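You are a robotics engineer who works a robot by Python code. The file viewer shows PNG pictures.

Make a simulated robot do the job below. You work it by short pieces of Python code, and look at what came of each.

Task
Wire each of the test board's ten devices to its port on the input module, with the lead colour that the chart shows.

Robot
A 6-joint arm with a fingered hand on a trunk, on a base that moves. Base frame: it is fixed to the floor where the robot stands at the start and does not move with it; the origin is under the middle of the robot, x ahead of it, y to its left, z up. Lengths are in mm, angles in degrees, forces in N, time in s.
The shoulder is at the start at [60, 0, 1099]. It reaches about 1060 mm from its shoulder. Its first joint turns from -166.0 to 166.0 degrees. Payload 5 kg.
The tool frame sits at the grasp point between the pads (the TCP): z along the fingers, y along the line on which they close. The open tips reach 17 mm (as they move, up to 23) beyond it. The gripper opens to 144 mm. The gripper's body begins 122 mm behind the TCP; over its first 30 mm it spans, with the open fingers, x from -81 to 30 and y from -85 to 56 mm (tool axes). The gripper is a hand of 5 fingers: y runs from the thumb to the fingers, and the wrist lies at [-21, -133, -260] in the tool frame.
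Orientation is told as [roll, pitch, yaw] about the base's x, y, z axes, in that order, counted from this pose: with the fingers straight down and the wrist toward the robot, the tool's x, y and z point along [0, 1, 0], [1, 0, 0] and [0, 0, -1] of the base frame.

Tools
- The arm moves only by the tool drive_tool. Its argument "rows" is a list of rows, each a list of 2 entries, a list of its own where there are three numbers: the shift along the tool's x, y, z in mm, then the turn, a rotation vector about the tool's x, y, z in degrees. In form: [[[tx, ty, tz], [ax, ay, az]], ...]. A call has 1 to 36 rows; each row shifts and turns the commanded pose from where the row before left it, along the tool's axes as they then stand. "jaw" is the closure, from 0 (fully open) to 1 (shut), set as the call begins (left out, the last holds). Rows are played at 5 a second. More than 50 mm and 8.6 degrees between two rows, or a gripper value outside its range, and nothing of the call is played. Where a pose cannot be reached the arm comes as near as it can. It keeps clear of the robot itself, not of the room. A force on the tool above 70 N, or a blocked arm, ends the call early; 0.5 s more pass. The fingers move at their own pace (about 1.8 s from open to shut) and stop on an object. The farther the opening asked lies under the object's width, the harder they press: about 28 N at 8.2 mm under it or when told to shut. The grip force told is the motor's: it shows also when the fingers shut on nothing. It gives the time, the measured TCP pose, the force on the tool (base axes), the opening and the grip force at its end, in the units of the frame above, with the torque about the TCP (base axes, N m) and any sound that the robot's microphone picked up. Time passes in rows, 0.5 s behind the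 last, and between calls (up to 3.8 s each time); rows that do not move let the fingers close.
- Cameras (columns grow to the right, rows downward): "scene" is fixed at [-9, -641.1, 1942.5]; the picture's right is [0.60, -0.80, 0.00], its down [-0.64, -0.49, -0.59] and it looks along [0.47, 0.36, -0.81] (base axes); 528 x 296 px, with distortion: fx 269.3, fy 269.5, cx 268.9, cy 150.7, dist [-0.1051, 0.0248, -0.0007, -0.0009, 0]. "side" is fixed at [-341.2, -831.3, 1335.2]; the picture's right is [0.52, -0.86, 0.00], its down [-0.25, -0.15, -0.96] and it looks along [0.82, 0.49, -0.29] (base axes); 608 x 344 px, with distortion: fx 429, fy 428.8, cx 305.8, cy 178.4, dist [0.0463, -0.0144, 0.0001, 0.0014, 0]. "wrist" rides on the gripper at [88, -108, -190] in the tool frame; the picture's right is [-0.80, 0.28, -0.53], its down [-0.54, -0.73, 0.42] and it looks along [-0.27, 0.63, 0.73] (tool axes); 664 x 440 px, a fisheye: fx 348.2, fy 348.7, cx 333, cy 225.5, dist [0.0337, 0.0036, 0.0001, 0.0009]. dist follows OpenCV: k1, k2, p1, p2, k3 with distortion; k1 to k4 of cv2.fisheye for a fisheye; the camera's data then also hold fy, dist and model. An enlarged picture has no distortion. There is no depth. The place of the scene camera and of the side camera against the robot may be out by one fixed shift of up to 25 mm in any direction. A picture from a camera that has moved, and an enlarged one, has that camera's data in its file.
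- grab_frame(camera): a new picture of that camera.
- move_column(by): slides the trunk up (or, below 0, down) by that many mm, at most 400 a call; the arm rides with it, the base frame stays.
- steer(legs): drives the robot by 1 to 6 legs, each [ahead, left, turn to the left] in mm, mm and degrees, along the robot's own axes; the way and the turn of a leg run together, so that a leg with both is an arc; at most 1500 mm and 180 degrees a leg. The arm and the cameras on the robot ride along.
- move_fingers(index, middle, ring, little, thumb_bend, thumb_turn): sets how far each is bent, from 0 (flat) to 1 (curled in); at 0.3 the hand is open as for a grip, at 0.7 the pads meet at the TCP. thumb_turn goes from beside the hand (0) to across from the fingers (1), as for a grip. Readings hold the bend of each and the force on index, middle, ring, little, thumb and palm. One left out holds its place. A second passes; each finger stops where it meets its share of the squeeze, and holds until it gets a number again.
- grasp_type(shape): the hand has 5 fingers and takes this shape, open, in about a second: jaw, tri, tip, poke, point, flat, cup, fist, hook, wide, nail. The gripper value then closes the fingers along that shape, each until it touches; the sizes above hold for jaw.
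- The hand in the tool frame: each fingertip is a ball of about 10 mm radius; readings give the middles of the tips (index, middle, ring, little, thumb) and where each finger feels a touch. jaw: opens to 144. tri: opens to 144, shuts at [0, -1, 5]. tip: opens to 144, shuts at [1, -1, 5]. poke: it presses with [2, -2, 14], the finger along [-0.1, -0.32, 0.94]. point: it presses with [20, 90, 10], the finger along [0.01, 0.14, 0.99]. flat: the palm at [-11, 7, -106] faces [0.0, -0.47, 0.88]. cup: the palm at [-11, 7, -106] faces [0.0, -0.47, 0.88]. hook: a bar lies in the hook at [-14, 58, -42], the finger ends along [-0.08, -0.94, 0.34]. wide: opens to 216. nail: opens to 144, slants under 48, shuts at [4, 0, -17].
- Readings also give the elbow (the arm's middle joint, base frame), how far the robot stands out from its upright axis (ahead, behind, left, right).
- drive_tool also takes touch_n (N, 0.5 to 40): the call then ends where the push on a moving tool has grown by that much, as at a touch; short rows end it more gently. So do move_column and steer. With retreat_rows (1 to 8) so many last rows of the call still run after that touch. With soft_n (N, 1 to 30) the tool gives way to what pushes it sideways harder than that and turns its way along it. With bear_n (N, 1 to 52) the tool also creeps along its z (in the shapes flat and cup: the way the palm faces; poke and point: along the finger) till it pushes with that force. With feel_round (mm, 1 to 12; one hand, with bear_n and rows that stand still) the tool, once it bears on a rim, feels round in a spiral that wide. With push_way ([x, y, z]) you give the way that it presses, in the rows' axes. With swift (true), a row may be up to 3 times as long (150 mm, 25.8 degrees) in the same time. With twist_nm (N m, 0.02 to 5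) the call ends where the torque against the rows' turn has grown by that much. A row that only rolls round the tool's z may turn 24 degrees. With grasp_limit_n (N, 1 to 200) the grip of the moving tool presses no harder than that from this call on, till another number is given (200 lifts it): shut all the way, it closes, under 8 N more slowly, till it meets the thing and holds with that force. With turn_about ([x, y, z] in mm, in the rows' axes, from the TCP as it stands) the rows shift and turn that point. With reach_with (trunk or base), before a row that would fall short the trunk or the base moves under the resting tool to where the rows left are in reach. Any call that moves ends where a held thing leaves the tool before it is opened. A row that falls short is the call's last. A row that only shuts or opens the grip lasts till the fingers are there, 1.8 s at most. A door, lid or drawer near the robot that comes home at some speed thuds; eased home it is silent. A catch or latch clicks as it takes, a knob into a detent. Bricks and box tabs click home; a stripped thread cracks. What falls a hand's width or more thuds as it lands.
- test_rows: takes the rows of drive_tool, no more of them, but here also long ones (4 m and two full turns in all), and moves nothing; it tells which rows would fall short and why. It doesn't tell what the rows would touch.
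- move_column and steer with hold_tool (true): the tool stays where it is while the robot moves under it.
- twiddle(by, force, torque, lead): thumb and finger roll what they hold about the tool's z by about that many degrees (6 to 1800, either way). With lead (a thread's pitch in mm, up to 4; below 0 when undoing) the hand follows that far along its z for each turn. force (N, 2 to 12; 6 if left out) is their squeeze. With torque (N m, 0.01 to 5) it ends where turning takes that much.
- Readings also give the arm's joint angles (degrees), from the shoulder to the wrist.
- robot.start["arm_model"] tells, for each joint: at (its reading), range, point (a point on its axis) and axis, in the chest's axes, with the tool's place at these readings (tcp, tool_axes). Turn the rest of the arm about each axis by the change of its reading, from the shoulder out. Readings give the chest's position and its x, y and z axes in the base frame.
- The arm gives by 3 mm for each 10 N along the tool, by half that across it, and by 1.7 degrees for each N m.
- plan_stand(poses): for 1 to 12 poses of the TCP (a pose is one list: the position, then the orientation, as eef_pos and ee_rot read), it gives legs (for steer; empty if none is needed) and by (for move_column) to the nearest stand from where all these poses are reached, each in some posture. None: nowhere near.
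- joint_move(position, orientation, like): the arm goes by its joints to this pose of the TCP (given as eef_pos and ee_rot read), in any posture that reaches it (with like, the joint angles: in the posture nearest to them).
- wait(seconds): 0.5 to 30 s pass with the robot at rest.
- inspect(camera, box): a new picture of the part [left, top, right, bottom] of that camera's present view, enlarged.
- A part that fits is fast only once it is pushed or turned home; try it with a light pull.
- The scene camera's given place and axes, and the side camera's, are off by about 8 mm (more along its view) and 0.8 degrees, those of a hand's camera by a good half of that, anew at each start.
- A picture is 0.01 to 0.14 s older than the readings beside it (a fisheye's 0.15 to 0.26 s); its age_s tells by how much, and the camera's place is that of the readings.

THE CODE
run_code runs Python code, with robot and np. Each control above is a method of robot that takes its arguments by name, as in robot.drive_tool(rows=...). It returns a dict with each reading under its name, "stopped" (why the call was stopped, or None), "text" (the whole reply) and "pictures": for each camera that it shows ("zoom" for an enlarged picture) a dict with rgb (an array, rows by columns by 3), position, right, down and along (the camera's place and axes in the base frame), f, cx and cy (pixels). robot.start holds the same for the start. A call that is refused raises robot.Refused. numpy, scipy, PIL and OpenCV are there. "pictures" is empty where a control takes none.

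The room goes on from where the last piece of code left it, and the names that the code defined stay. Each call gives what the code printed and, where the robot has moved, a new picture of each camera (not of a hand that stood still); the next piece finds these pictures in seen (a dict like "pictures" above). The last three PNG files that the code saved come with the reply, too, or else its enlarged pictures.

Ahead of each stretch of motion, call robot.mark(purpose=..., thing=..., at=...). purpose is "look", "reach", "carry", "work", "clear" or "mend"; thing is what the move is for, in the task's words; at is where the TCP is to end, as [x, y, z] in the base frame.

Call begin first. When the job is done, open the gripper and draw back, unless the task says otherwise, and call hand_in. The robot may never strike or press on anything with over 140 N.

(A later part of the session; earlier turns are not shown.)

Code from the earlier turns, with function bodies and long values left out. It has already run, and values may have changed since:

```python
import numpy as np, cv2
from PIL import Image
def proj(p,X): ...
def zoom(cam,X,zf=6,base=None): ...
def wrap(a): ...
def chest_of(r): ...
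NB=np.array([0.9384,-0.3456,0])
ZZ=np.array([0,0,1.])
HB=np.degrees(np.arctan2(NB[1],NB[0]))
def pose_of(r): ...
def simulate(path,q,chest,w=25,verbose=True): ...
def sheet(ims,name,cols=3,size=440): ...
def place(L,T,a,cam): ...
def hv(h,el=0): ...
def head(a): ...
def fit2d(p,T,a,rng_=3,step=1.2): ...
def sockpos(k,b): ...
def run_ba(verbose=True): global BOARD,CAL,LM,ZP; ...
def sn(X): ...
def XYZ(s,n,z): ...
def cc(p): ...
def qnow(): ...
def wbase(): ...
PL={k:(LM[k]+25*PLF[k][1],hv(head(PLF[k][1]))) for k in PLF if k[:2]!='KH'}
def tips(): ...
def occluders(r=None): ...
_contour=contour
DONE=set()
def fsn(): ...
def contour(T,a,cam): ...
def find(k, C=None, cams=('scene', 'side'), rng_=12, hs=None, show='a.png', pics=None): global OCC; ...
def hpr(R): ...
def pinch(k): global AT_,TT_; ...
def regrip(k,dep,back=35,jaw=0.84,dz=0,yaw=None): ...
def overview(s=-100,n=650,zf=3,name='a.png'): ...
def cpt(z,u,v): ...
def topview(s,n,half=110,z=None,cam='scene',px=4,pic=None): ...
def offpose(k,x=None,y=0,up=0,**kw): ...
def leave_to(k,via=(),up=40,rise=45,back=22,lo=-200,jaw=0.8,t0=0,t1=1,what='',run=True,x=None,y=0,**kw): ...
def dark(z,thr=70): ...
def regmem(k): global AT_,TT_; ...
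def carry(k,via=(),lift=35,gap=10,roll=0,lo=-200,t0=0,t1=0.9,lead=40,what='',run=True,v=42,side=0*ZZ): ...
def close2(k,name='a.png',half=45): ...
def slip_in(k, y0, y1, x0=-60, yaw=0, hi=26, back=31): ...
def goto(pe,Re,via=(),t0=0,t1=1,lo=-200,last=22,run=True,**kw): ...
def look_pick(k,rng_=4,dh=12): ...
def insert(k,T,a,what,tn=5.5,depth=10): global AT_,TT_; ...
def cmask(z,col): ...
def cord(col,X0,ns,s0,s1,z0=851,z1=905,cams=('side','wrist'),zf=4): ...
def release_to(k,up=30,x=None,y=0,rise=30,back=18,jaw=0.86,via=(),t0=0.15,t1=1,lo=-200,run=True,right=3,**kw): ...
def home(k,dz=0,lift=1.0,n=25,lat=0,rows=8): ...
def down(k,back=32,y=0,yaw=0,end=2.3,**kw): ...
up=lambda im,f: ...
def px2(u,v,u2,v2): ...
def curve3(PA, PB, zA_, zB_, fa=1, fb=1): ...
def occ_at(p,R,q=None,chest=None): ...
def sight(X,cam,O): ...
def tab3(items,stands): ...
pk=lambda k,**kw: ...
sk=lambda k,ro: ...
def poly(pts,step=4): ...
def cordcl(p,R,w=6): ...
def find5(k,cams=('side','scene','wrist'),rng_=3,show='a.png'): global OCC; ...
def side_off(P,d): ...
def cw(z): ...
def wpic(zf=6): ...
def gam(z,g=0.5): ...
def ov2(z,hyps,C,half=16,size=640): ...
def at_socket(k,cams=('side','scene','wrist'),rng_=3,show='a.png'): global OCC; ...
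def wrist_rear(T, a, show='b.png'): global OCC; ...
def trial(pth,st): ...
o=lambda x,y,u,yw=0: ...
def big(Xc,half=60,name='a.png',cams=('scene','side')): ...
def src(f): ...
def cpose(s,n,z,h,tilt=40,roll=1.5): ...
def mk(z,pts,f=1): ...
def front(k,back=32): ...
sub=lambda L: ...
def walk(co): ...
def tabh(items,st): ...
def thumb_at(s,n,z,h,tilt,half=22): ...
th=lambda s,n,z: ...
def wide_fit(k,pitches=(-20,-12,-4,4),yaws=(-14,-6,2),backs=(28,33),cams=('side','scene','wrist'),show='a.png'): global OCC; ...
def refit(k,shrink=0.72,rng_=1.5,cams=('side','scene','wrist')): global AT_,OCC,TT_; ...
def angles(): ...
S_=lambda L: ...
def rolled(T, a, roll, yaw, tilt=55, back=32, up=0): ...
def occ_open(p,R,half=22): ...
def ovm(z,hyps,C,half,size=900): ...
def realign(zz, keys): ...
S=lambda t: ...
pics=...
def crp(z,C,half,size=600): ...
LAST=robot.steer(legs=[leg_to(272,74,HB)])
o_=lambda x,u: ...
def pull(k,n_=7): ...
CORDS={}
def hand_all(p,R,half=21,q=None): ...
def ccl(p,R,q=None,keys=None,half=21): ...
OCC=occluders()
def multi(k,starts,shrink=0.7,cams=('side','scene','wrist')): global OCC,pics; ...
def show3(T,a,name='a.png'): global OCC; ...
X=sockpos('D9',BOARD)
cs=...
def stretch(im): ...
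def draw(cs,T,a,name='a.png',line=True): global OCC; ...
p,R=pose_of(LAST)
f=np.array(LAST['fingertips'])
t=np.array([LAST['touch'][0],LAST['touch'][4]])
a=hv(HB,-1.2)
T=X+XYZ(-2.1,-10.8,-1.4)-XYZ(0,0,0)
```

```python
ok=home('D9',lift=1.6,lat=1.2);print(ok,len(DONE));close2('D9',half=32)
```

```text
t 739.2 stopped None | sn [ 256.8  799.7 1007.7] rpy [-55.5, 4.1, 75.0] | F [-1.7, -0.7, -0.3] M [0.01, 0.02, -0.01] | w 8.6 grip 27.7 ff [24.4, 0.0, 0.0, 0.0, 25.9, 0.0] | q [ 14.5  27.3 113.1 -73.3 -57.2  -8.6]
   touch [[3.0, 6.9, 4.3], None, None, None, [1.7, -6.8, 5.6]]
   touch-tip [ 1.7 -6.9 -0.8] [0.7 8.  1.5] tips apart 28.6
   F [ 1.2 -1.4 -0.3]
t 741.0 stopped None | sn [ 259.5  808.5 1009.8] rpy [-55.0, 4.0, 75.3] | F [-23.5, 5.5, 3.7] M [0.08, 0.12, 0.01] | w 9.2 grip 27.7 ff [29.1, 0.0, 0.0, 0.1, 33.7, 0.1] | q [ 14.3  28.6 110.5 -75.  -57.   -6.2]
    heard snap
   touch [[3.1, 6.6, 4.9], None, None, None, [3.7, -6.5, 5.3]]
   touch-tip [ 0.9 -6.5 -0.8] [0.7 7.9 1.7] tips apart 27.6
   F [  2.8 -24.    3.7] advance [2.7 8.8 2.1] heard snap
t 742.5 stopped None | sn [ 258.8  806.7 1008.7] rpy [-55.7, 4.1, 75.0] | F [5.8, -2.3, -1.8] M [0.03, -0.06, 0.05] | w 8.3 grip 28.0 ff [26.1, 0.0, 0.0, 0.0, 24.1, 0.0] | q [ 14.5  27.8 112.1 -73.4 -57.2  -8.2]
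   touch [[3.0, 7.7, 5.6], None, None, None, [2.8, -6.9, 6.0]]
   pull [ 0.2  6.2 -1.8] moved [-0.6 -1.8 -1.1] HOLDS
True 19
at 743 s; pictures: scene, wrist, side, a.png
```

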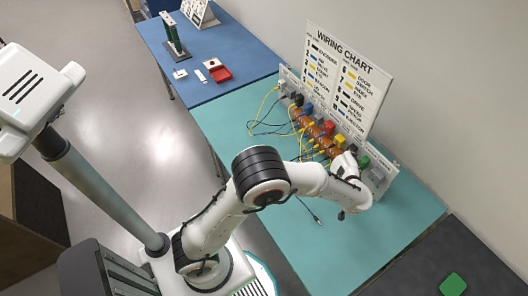

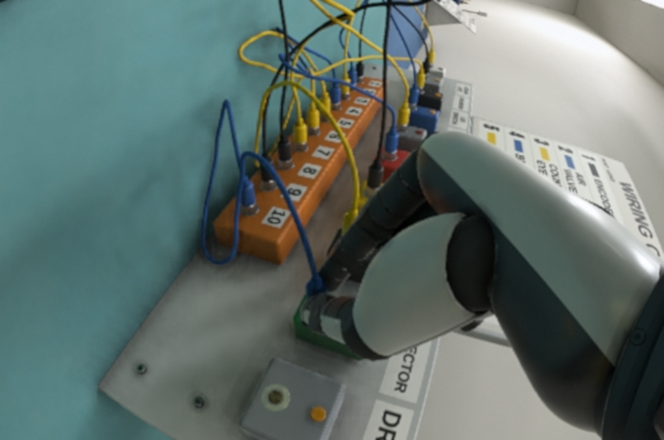

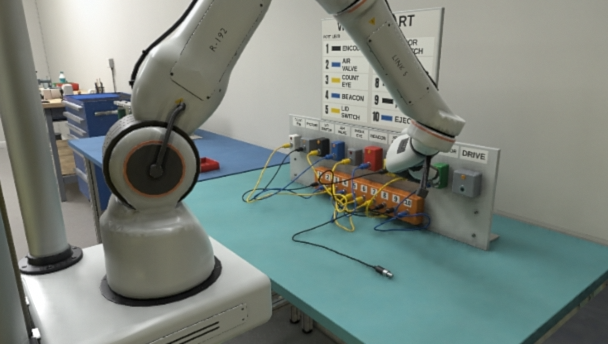

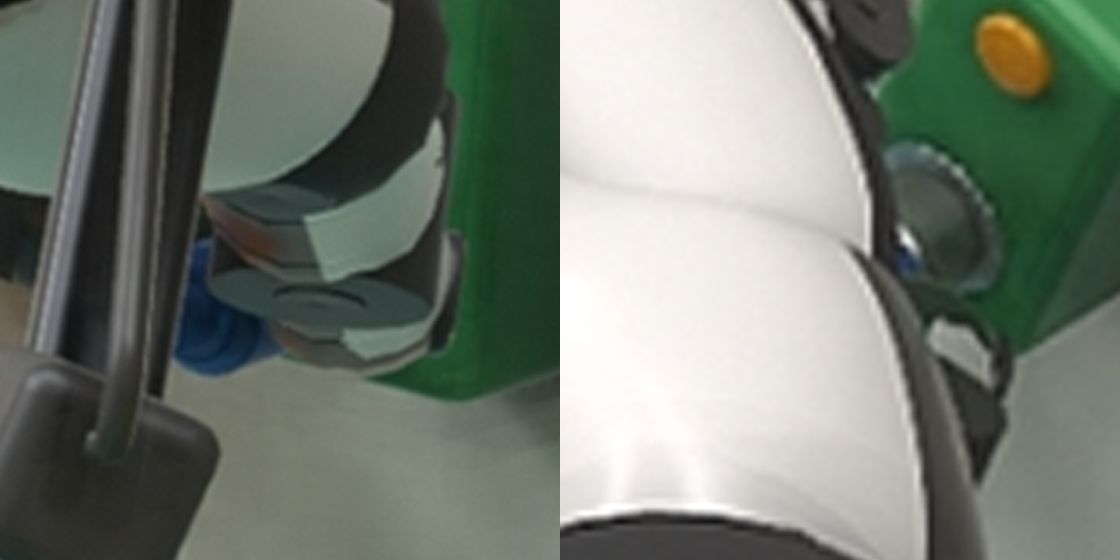

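```python
k='KBa';h=wrap(head(PL[k][1])-HB);ims=find(k,rng_=5,hs=np.arange(h-8,h+9,4),show='a.png')
wb=wbase();zS=cc(zoom('side',XYZ(190,720,930),3.6))
Image.fromarray(gam(zS,0.7)['rgb']).resize((1216,688)).save('b.png')
Image.fromarray(gam(wb,0.6)['rgb']).resize((1328,880)).save('c.png')
```

```text
KBa tip [333.5 592.1 857.4] heading -89.9 score 0.39
at 743 s; pictures: a.png, b.png, c.png
```

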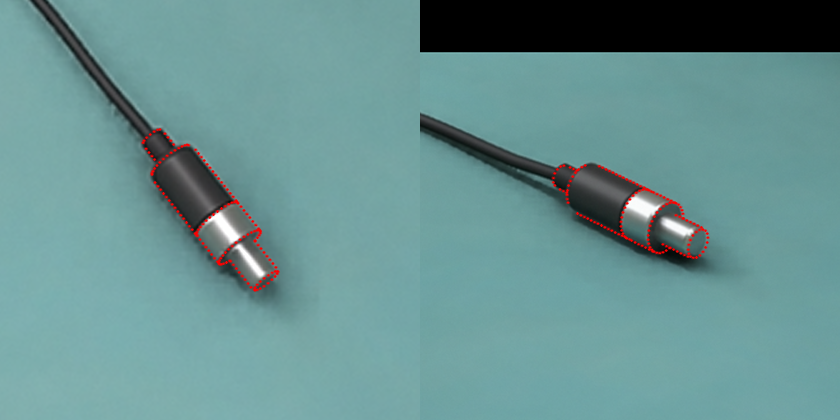

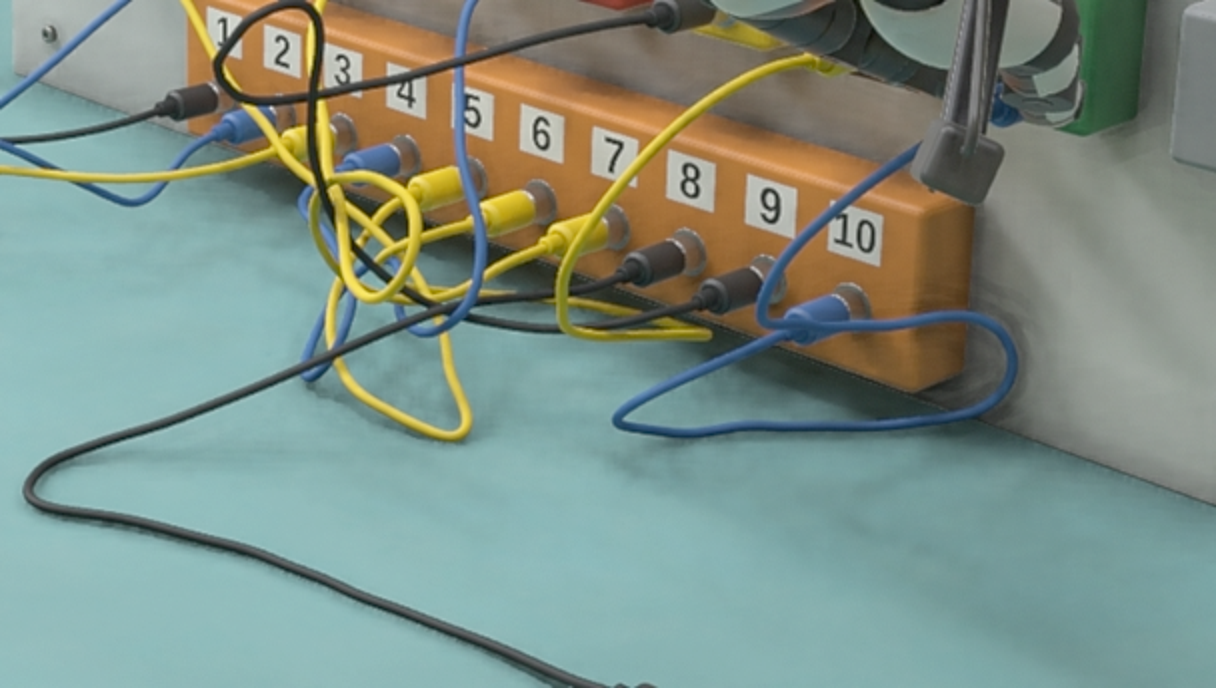

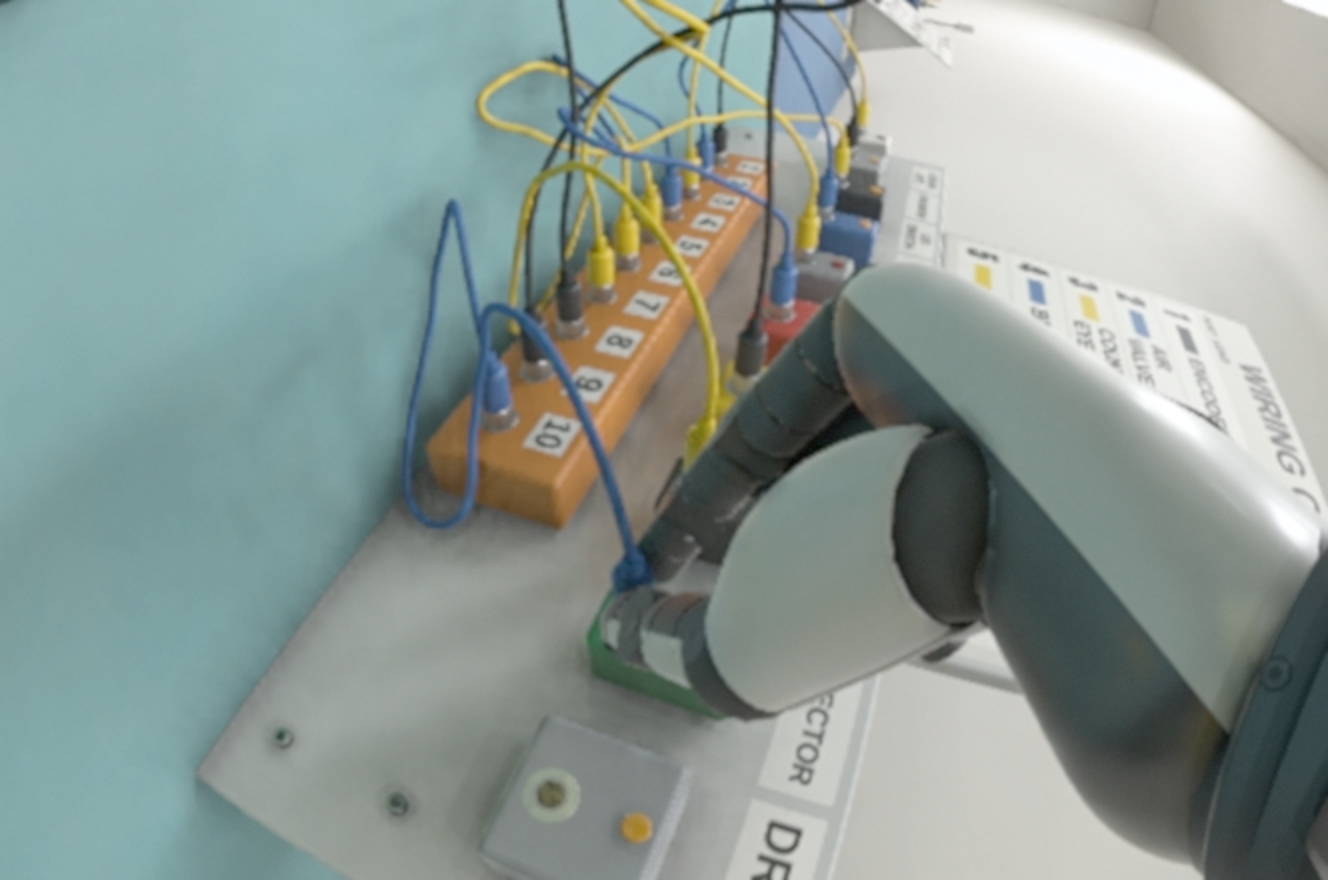

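```python
CORDS['YX']=poly([(185,789,1000),(180,755,985),(172,720,950),(168,700,915),(170,705,895),(165,760,880)])
CORDS['BR']=poly([(259,789,1000),(257,755,980),(252,725,945),(250,720,925),(255,780,915),(250,850,895),(245,830,865),(215,740,862),(190,705,870),(180,789,895)])
ch=chest_of(LAST)
kw=dict(up=26,x=-32,yaw=-4,jaw=0.85,via=[XYZ(310,765,1035),XYZ(345,715,1000),XYZ(330,640,940)],t0=0.08,t1=0.8)
pth=release_to('KBa',run=False,**kw);inf=simulate(pth,qnow(),ch,12,False)
cc_=[ccl(P_,R_,q,keys=('KA','YX','BR')) for (P_,R_),q in zip(pth,inf['Q'])]
print([(round(hpr(R_)[0]),round(q[2]),*c.values()) for (P_,R_),q,c in list(zip(pth,inf['Q'],cc_))[1::2]])
assert min(min(c.values()) for c in cc_[3:])>8 and inf['margin'].min()>4
release_to('KBa',**kw);tips()
T0,a0=PL['KBa'];OCC=occluders()
z=gam(wpic(3.5),0.55);T1,uv,s_,x=fit2d(z,T0,a0,5,1.0);print(sn(T1)-sn(T0),s_)
Image.fromarray(ovm(z,[(T0,a0,(255,0,0)),(T1,a0,(0,255,0))],T0-40*a0+10*ZZ,50,800)).save('a.png')
```

```text
rows 21 ik True q end [-29.2  36.  129.3 107.7 -73.2 -61.8] limit margin 7 (J3) min|J5| 39 max step 19 clear 41 devices #6
[(5, 113, 96, 26, 15), (5, 114, 102, 34, 16), (3, 117, 115, 60, 22), (-10, 125, 123, 84, 33), (-26, 134, 117, 89, 37), (-41, 139, 116, 95, 41), (-56, 140, 100, 86, 38), (-72, 137, 87, 74, 36), (-87, 131, 59, 67, 35), (-94, 129, 52, 60, 57), (-94, 129, 57, 58, 65)]
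rows 21 ik True q end [-29.2  36.  129.3 107.7 -73.2 -61.8] limit margin 7 (J3) min|J5| 39 max step 19 clear 41 devices #6
t 747.7 stopped None | sn [298.3 592.4 887.8] rpy [-54.9, -1.2, -23.8] | F [0.2, -0.6, 0.1] M [0.04, 0.01, 0.0] | w 21.0 grip 0.0 ff [0.0, 0.0, 0.1, 0.0, 0.1, 0.1] | q [-28.7  36.2 129.1 107.5 -72.8 -62.3]
   err [ 1.  -0.3 -0.6] 0.35
   tips [ 1.  20.2  6.5] [  1.2 -23.1   4.5] height [33.8 33.9]
[-0.2  1.1  0.9] 0.3345833116678027
at 748 s; pictures: scene, wrist, side, a.png
```

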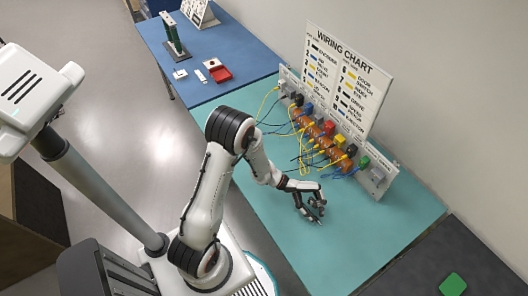

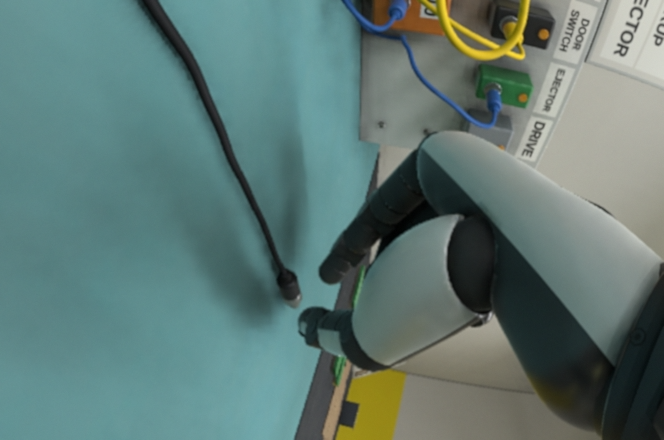

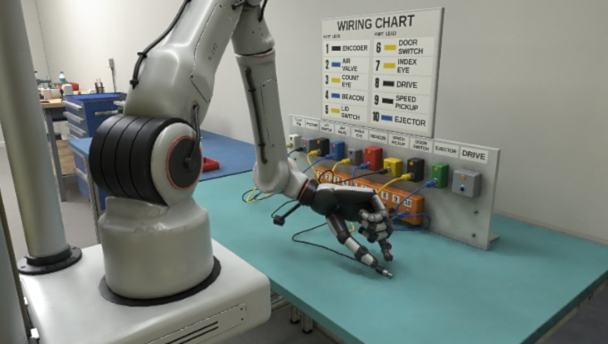

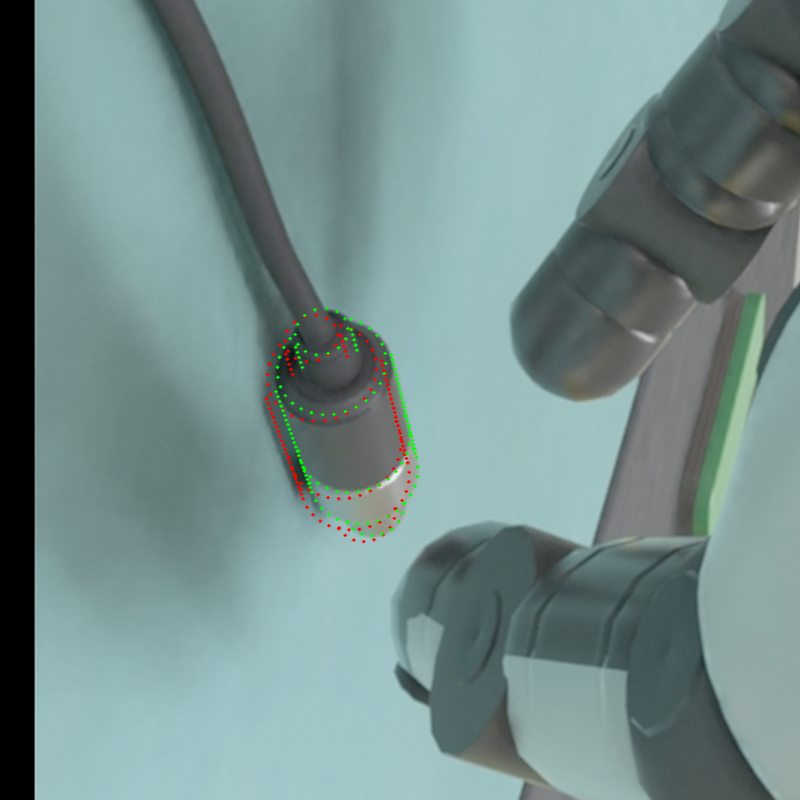

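```python
zo=overview(170,620,3.6,'b.png')
wb=wbase();Image.fromarray(gam(wb,0.6)['rgb']).resize((1328,880)).save('c.png')
```

```text
at 748 s; pictures: b.png, c.png
```

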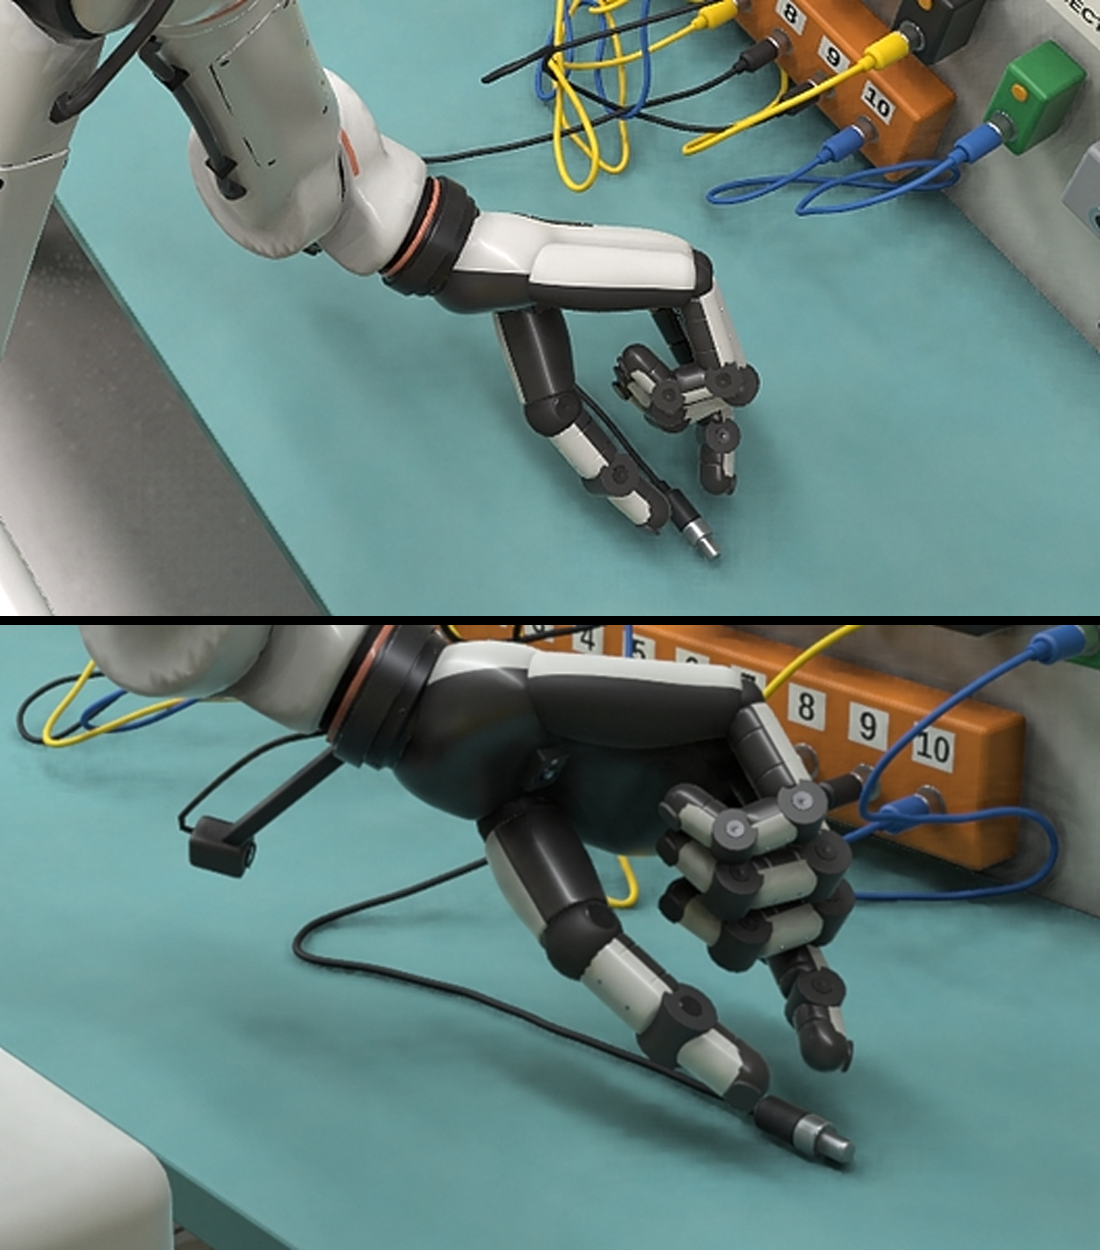

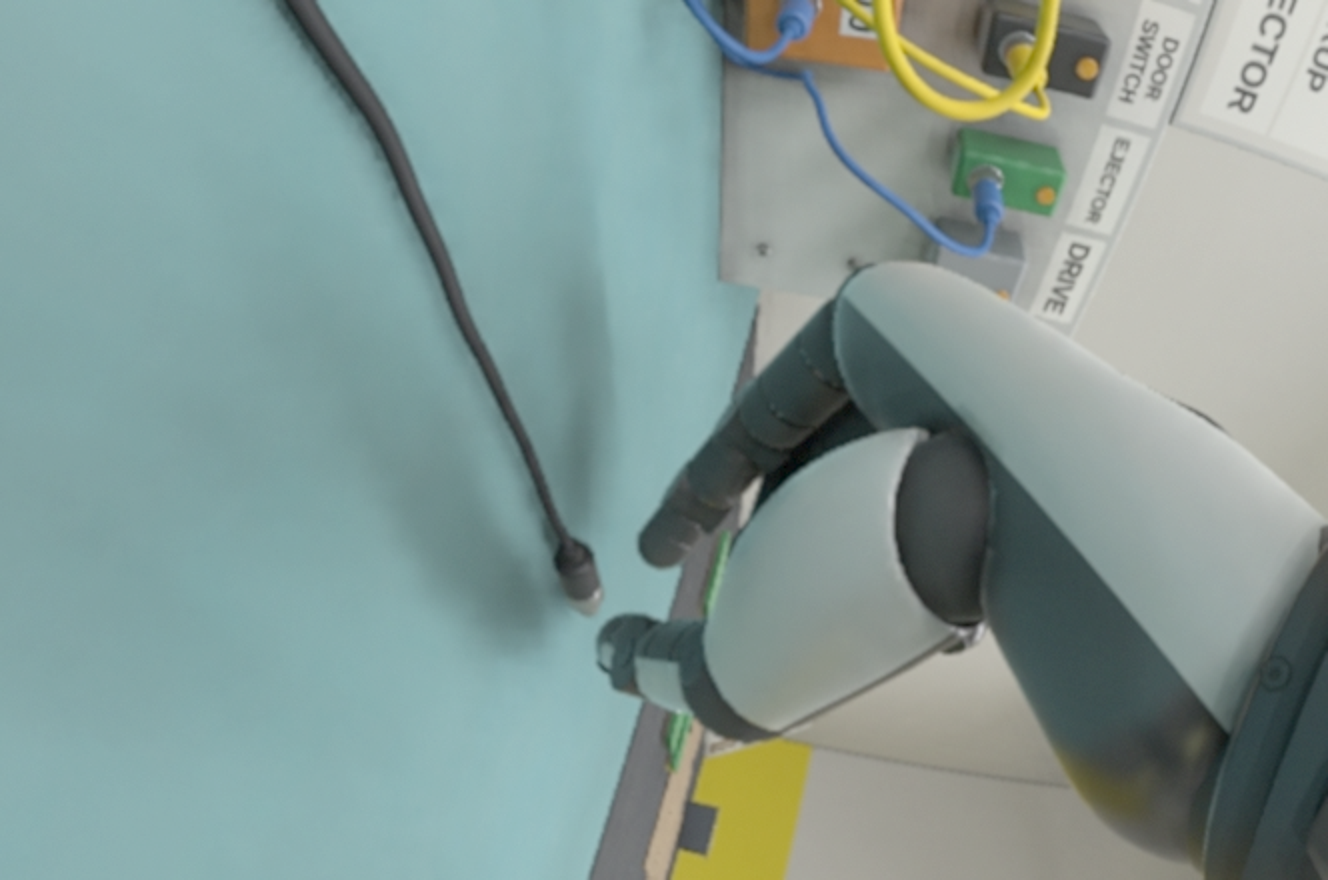

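```python
k='KBa';PL[k]=(T0+0.8*NB,a0)
down(k,33,yaw=-2,end=2.2)
print(pinch(k));print(angles())
ims=find(k,rng_=2.5,hs=np.arange(-100,-80,4),show=None);z=gam(wpic(4),0.55)
sheet(ims+[ovm(z,[(PL[k][0],PL[k][1],(255,0,0))],PL[k][0]-32*PL[k][1],32,420)],'a.png',3,420)
```

```text
rows 6 ik True q end [-29.   39.8 129.1 103.7 -72.9 -57.9] limit margin 17 (J3) min|J5| 73 max step 2 clear 27 table #25
t 749.4 stopped None | sn [296.3 594.6 865.5] rpy [-55.0, -1.6, -21.5] | F [-0.3, -0.8, 2.0] M [-0.01, 0.03, 0.01] | w 21.1 grip 0.0 ff [0.0, 0.0, 0.1, 0.0, 1.4, 0.1] | q [-28.9  39.9 129.  103.5 -73.  -57.8]
   err [-0.1  1.2  0.9] 0.17
   touch [None, None, None, None, [5.0, -27.6, 18.1]]
   tips [ 1.  20.2  6.5] [  0.1 -22.9   3.9] height [11.7 12.7]
t 751.9 stopped None | sn [295.7 594.3 864.3] rpy [-55.1, -1.8, -21.6] | F [0.3, 1.0, 5.7] M [0.0, -0.02, -0.01] | w 7.2 grip 5.4 ff [7.5, 0.0, 0.0, 0.0, 6.9, 0.1] | q [-29.   40.1 128.9 103.5 -73.2 -57.5]
   touch [[3.2, 8.2, 10.0], None, None, None, [1.5, -10.5, 7.4]]
   tips [ 1.4 13.   5.9] [ -0.6 -17.9   3.4] height [10.3 12.4]
   touch-tip [ 1.8 -4.8  4.1] [2.1 7.4 4. ] tips apart 31.1
True
[38.5, 28.5]
  KBa tip [333.1 591.4 857.4] heading -88.7 score 0.34
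at 752 s; pictures: scene, wrist, side, a.png
```

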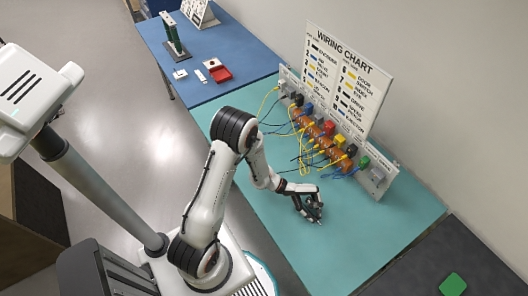

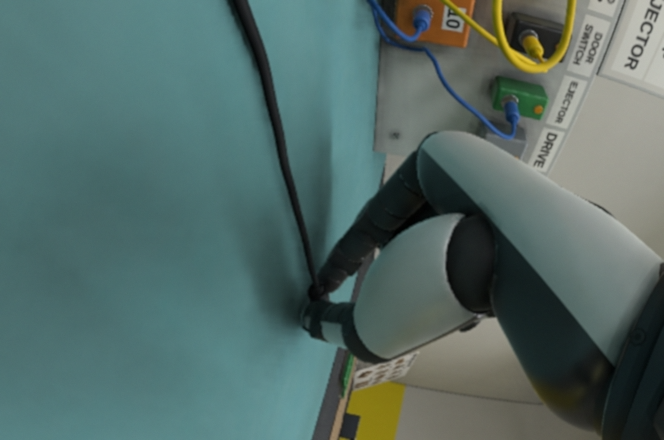

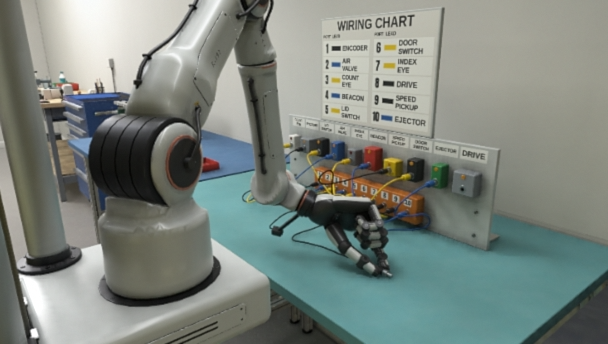

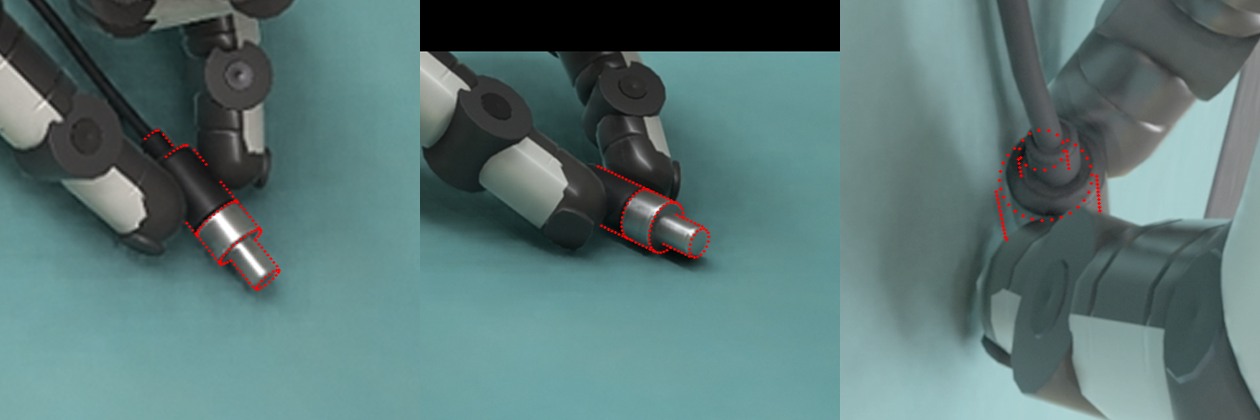

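```python
T_,a_=PL[k];PL[k]=(T_+0.6*ZZ,hv(HB-90));regmem(k)
kw=dict(via=[XYZ(335,655,940),XYZ(352,722,990)],roll=-11,lift=35,gap=11,lead=30,t0=0.25,t1=1.0)
pth=carry('D10',run=False,**kw);inf=simulate(pth,qnow(),ch,12,False)
cc_=[ccl(P_,R_,q,keys=('KA','YX','BR'),half=15) for (P_,R_),q in zip(pth,inf['Q'])]
print([(round(hpr(R_)[0]),round(sn(P_)[1]),round(q[2]),*c.values()) for (P_,R_),q,c in list(zip(pth,inf['Q'],cc_))[1::2]])
assert min(min(c.values()) for c in cc_)>3 and inf['margin'].min()>4
carry('D10',what='black lead of port 8, plug for DRIVE',**kw);print(angles(),fsn())
T,a=at_socket('D10',rng_=4)
```

```text
in hand [-16.3  -2.   34.3] [-0.6  0.   0.8]
rows 20 ik True q end [ 18.6  23.4 117.2 -75.2 -49.3 -14.7] limit margin 6 (J3) min|J5| 38 max step 19 clear 23 table #25
[(-92, 594, 129, 66, 56, 61), (-92, 595, 130, 61, 57, 67), (-89, 628, 130, 51, 59, 38), (-76, 653, 136, 78, 67, 34), (-62, 673, 140, 93, 77, 35), (-47, 693, 141, 107, 91, 38), (-33, 714, 138, 124, 104, 44), (-18, 733, 132, 131, 104, 45), (-4, 753, 124, 137, 98, 38), (-2, 779, 118, 145, 90, 26)]
rows 20 ik True q end [ 18.6  23.4 117.2 -75.2 -49.3 -14.7] limit margin 6 (J3) min|J5| 38 max step 19 clear 23 table #25
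t 756.7 stopped None | sn [ 327.2  783.  1004.6] rpy [-55.5, 10.9, 68.7] | F [-0.2, -0.1, -0.5] M [0.0, 0.0, -0.01] | w 7.2 grip 13.8 ff [12.5, 0.0, 0.0, 0.0, 12.6, 0.0] | q [ 18.7  23.5 117.1 -75.5 -49.6 -14.4]
   err [-1.5 -0.2 -0.9] 0.34
   touch [[2.4, 6.0, 6.8], None, None, None, [1.5, -7.4, 5.2]]
   touch-tip [ 1.3 -6.6  1.1] [1.6 9.6 1.1] tips apart 29.7
[14.4, 11.4] [ 0.2 -0.2 -0.5]
   sockets side [('D10', [0.1, 0.1], 0.48)]
   sockets scene [('D10', [-0.2, -0.0], 0.59)]
   in hand: tip [-14.6  -3.2  33.3] tilt 56.2 yaw -1.5 pinch 32.0 behind tip, axis off pinch [ 2.7 -0.2  1.8] [0.22, 0.18, 0.21] [56, 55, 75]
   tip minus socket (s,n,z) [ -0.4 -13.   -1.5] axis: right 3.2 up -0.4 deg
at 757 s; pictures: scene, wrist, side, a.png
```

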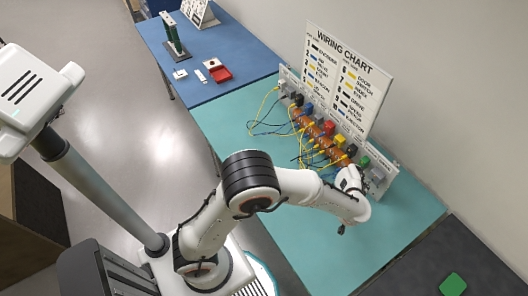

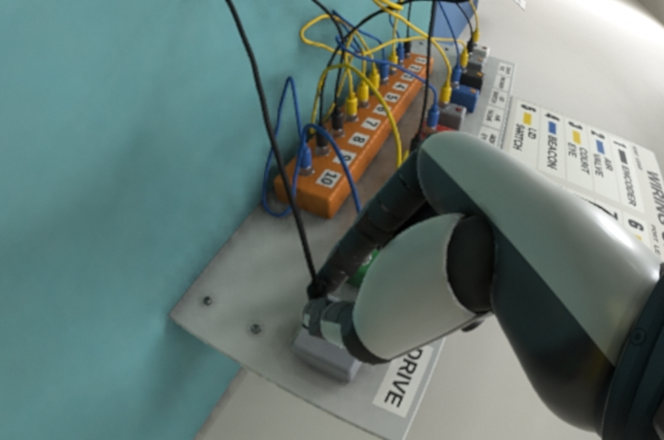

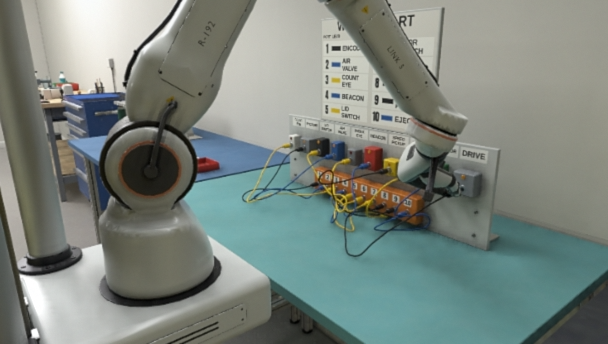

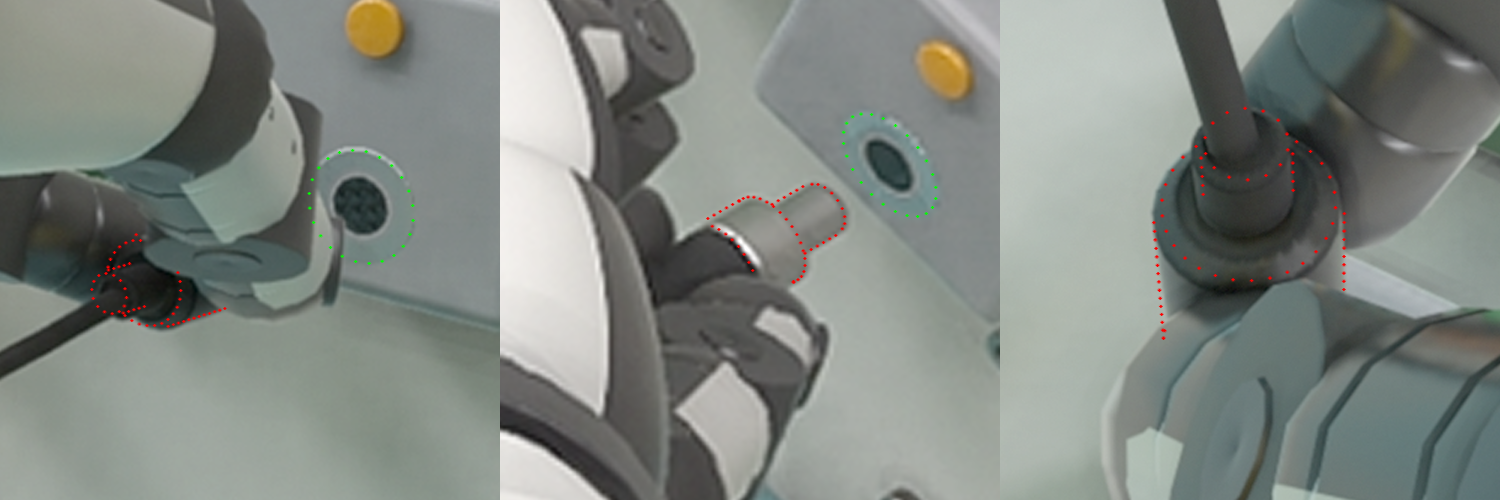

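```python
X=sockpos('D10',BOARD);T=X+XYZ(-0.6,-12.8,-1.6)-XYZ(0,0,0);a=hv(HB-2.0,-0.4)
insert('D10',T,a,'black lead into DRIVE',tn=6.5);print(angles())
wrist_rear(X+6*NB,NB)
```

```text
rows 12 ik True q end [ 18.5  26.5 112.4 -77.7 -51.1 -12.2] limit margin 30 (J3) min|J5| 49 max step 1 clear 36 devices #6
t 759.6 stopped None | sn [ 330.2  803.9 1006.6] rpy [-55.6, 11.3, 70.6] | F [-3.9, 1.9, -0.2] M [0.0, 0.03, 0.01] | w 6.7 grip 14.0 ff [13.5, 0.1, 0.1, 0.0, 13.1, 0.0] | q [ 18.6  26.1 112.7 -78.4 -50.7 -11.7]
   err [ 1.2 -1.2  0.7] 0.51
   touch [[3.0, 5.9, 7.3], None, None, None, [2.9, -7.8, 5.2]]
   tip by the readings [1.3 8.2 0.5]
   touch-tip [ 1.9 -6.7  1.6] [1.9 8.2 1.1] tips apart 28.6
   F [-0.5 -4.3 -0.2]
[20.2, 14.9]
   wrist: plug axis against pinch: right 1.9 up -2.8 (score 0.23; 0 is centred)
at 760 s; pictures: scene, wrist, side, a.png, b.png
```

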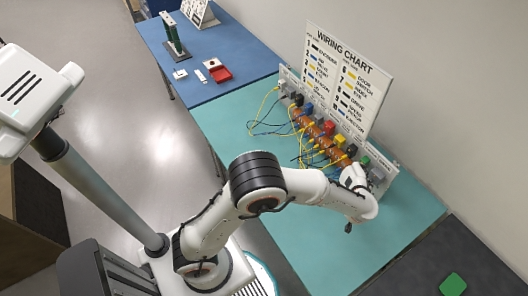

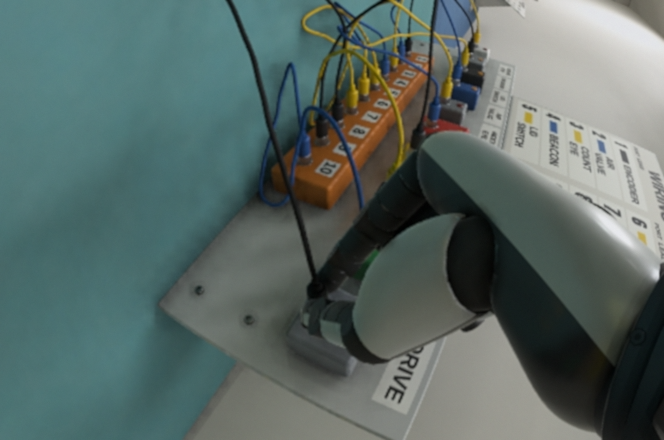

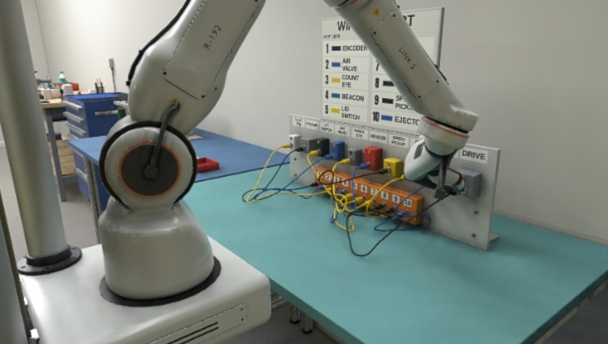

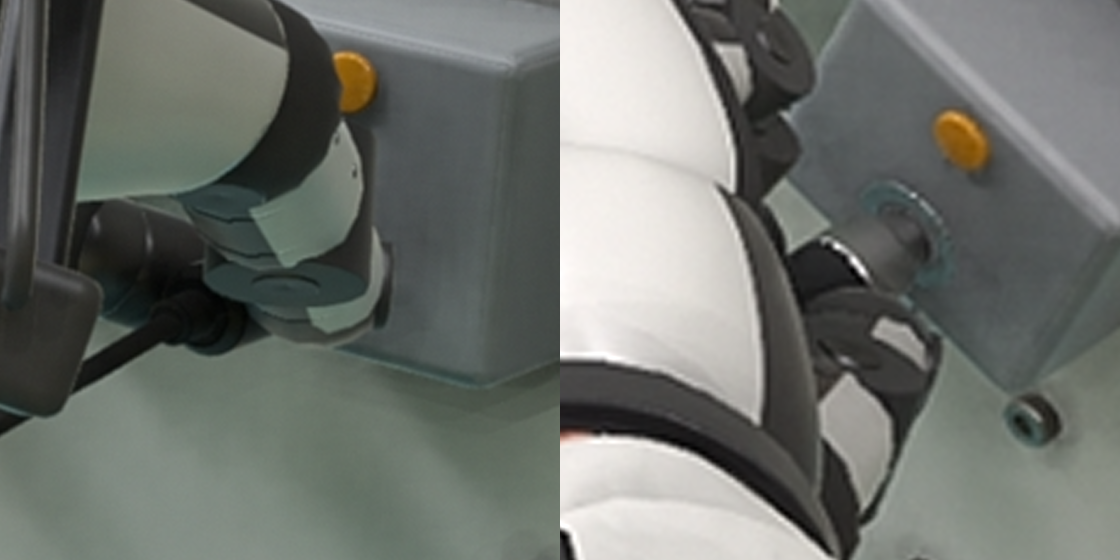

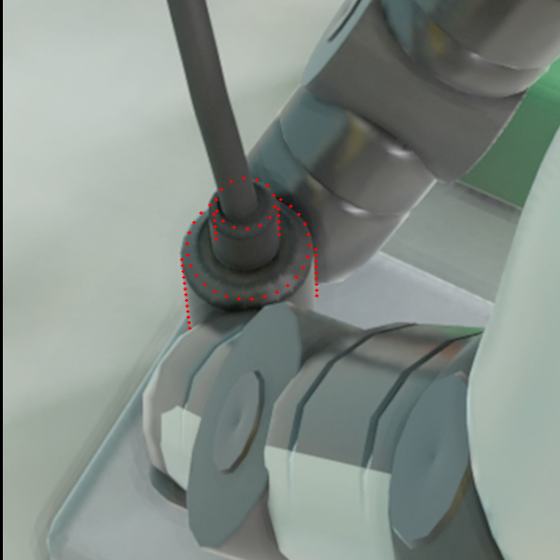

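```python
T=regrip('D10',6.5,back=34,jaw=0.86,dz=-1.2,yaw=0);wrist_rear(T,NB);close2('D10',half=35)
```

```text
shift [ 1.1 -5.7 -4.8] yaw -0.36862122165186406
rows 4 ik True q end [ 18.6  26.4 113.2 -77.5 -50.4 -13. ] limit margin 34 (J3) min|J5| 50 max step 0 clear 34 devices #6
t 760.9 stopped None | sn [ 331.9  798.9 1001.5] rpy [-55.8, 11.0, 70.1] | F [0.1, 0.0, -0.6] M [-0.01, 0.02, 0.01] | w 21.1 grip 0.1 ff [0.1, 0.1, 0.0, 0.1, 0.0, 0.0] | q [ 18.9  26.3 113.5 -76.8 -51.  -13.3]
   err [ 0.3 -1.4 -0.4] 0.37
   tips [-0.3 20.8  6.2] [ -0.2 -21.8   3.9] height [144.5 153.8]
   wrist: plug axis against pinch: right -0.5 up 0.0 (score 0.22; 0 is centred)
at 761 s; pictures: scene, wrist, side, b.png, a.png
```

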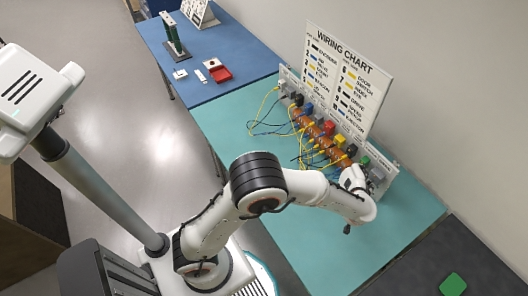

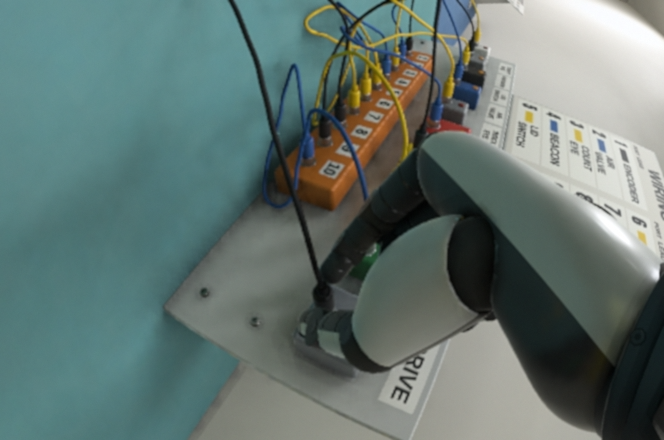

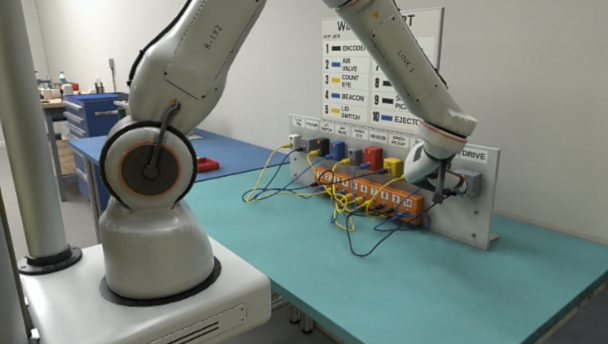

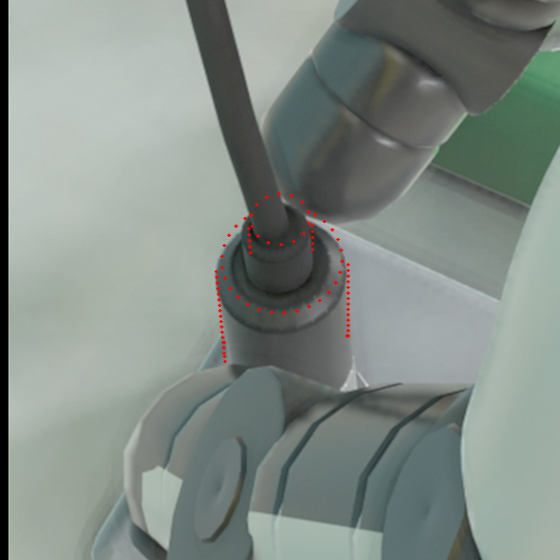

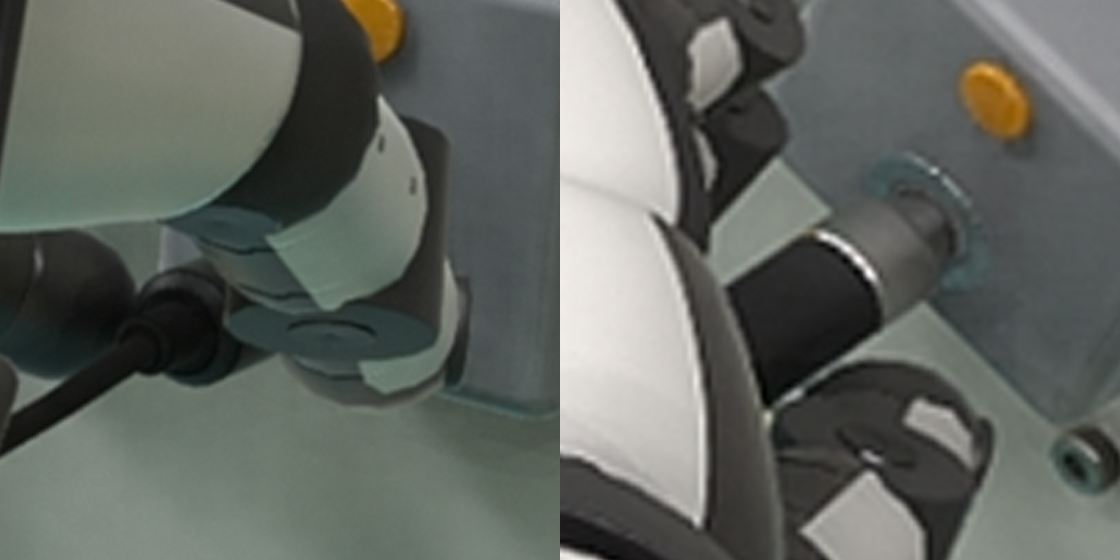

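```python
ok=home('D10',lift=2.2,lat=1.2);print(ok,len(DONE));close2('D10',half=32)
```

```text
t 762.4 stopped None | sn [ 332.2  798.6 1001.3] rpy [-55.8, 11.0, 70.1] | F [2.5, -1.4, -0.1] M [-0.02, 0.01, -0.01] | w 9.2 grip 28.0 ff [25.0, 0.1, 0.1, 0.0, 25.2, 0.0] | q [ 18.9  26.3 113.5 -76.8 -51.  -13.4]
   touch [[1.4, 6.3, 5.5], None, None, None, [0.8, -9.2, 3.8]]
   touch-tip [-0.2 -6.2  0.2] [ 0.4  7.1 -0.3] tips apart 28.8
   F [ 0.5  2.8 -0.1]
t 764.3 stopped None | sn [ 330.4  808.8 1003.3] rpy [-55.3, 10.9, 70.3] | F [-21.3, 9.7, 1.7] M [0.0, 0.13, 0.02] | w 10.2 grip 27.8 ff [31.8, 0.0, 0.0, 0.0, 31.1, 0.0] | q [ 18.5  27.5 111.  -78.9 -50.7 -10.6]
    heard snap
   touch [[0.9, 5.8, 4.6], None, None, None, [3.2, -7.9, 4.4]]
   touch-tip [-0.9 -6.2 -0.9] [1.6 9.  1.4] tips apart 29.0
   F [ -1.9 -23.3   1.7] advance [-1.8 10.2  2. ] heard snap
t 765.8 stopped None | sn [ 332.4  805.5 1001.8] rpy [-55.7, 10.9, 70.2] | F [6.6, -0.1, 0.0] M [0.04, 0.01, 0.05] | w 9.4 grip 28.2 ff [27.1, 0.0, 0.1, 0.1, 24.8, 0.0] | q [ 18.8  26.9 112.3 -77.5 -51.  -12.3]
   touch [[0.9, 5.8, 4.8], None, None, None, [2.0, -9.3, 3.3]]
   pull [-2.1  6.2  0. ] moved [ 1.9 -3.3 -1.5] HOLDS
True 20
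at 766 s; pictures: scene, wrist, side, a.png
```

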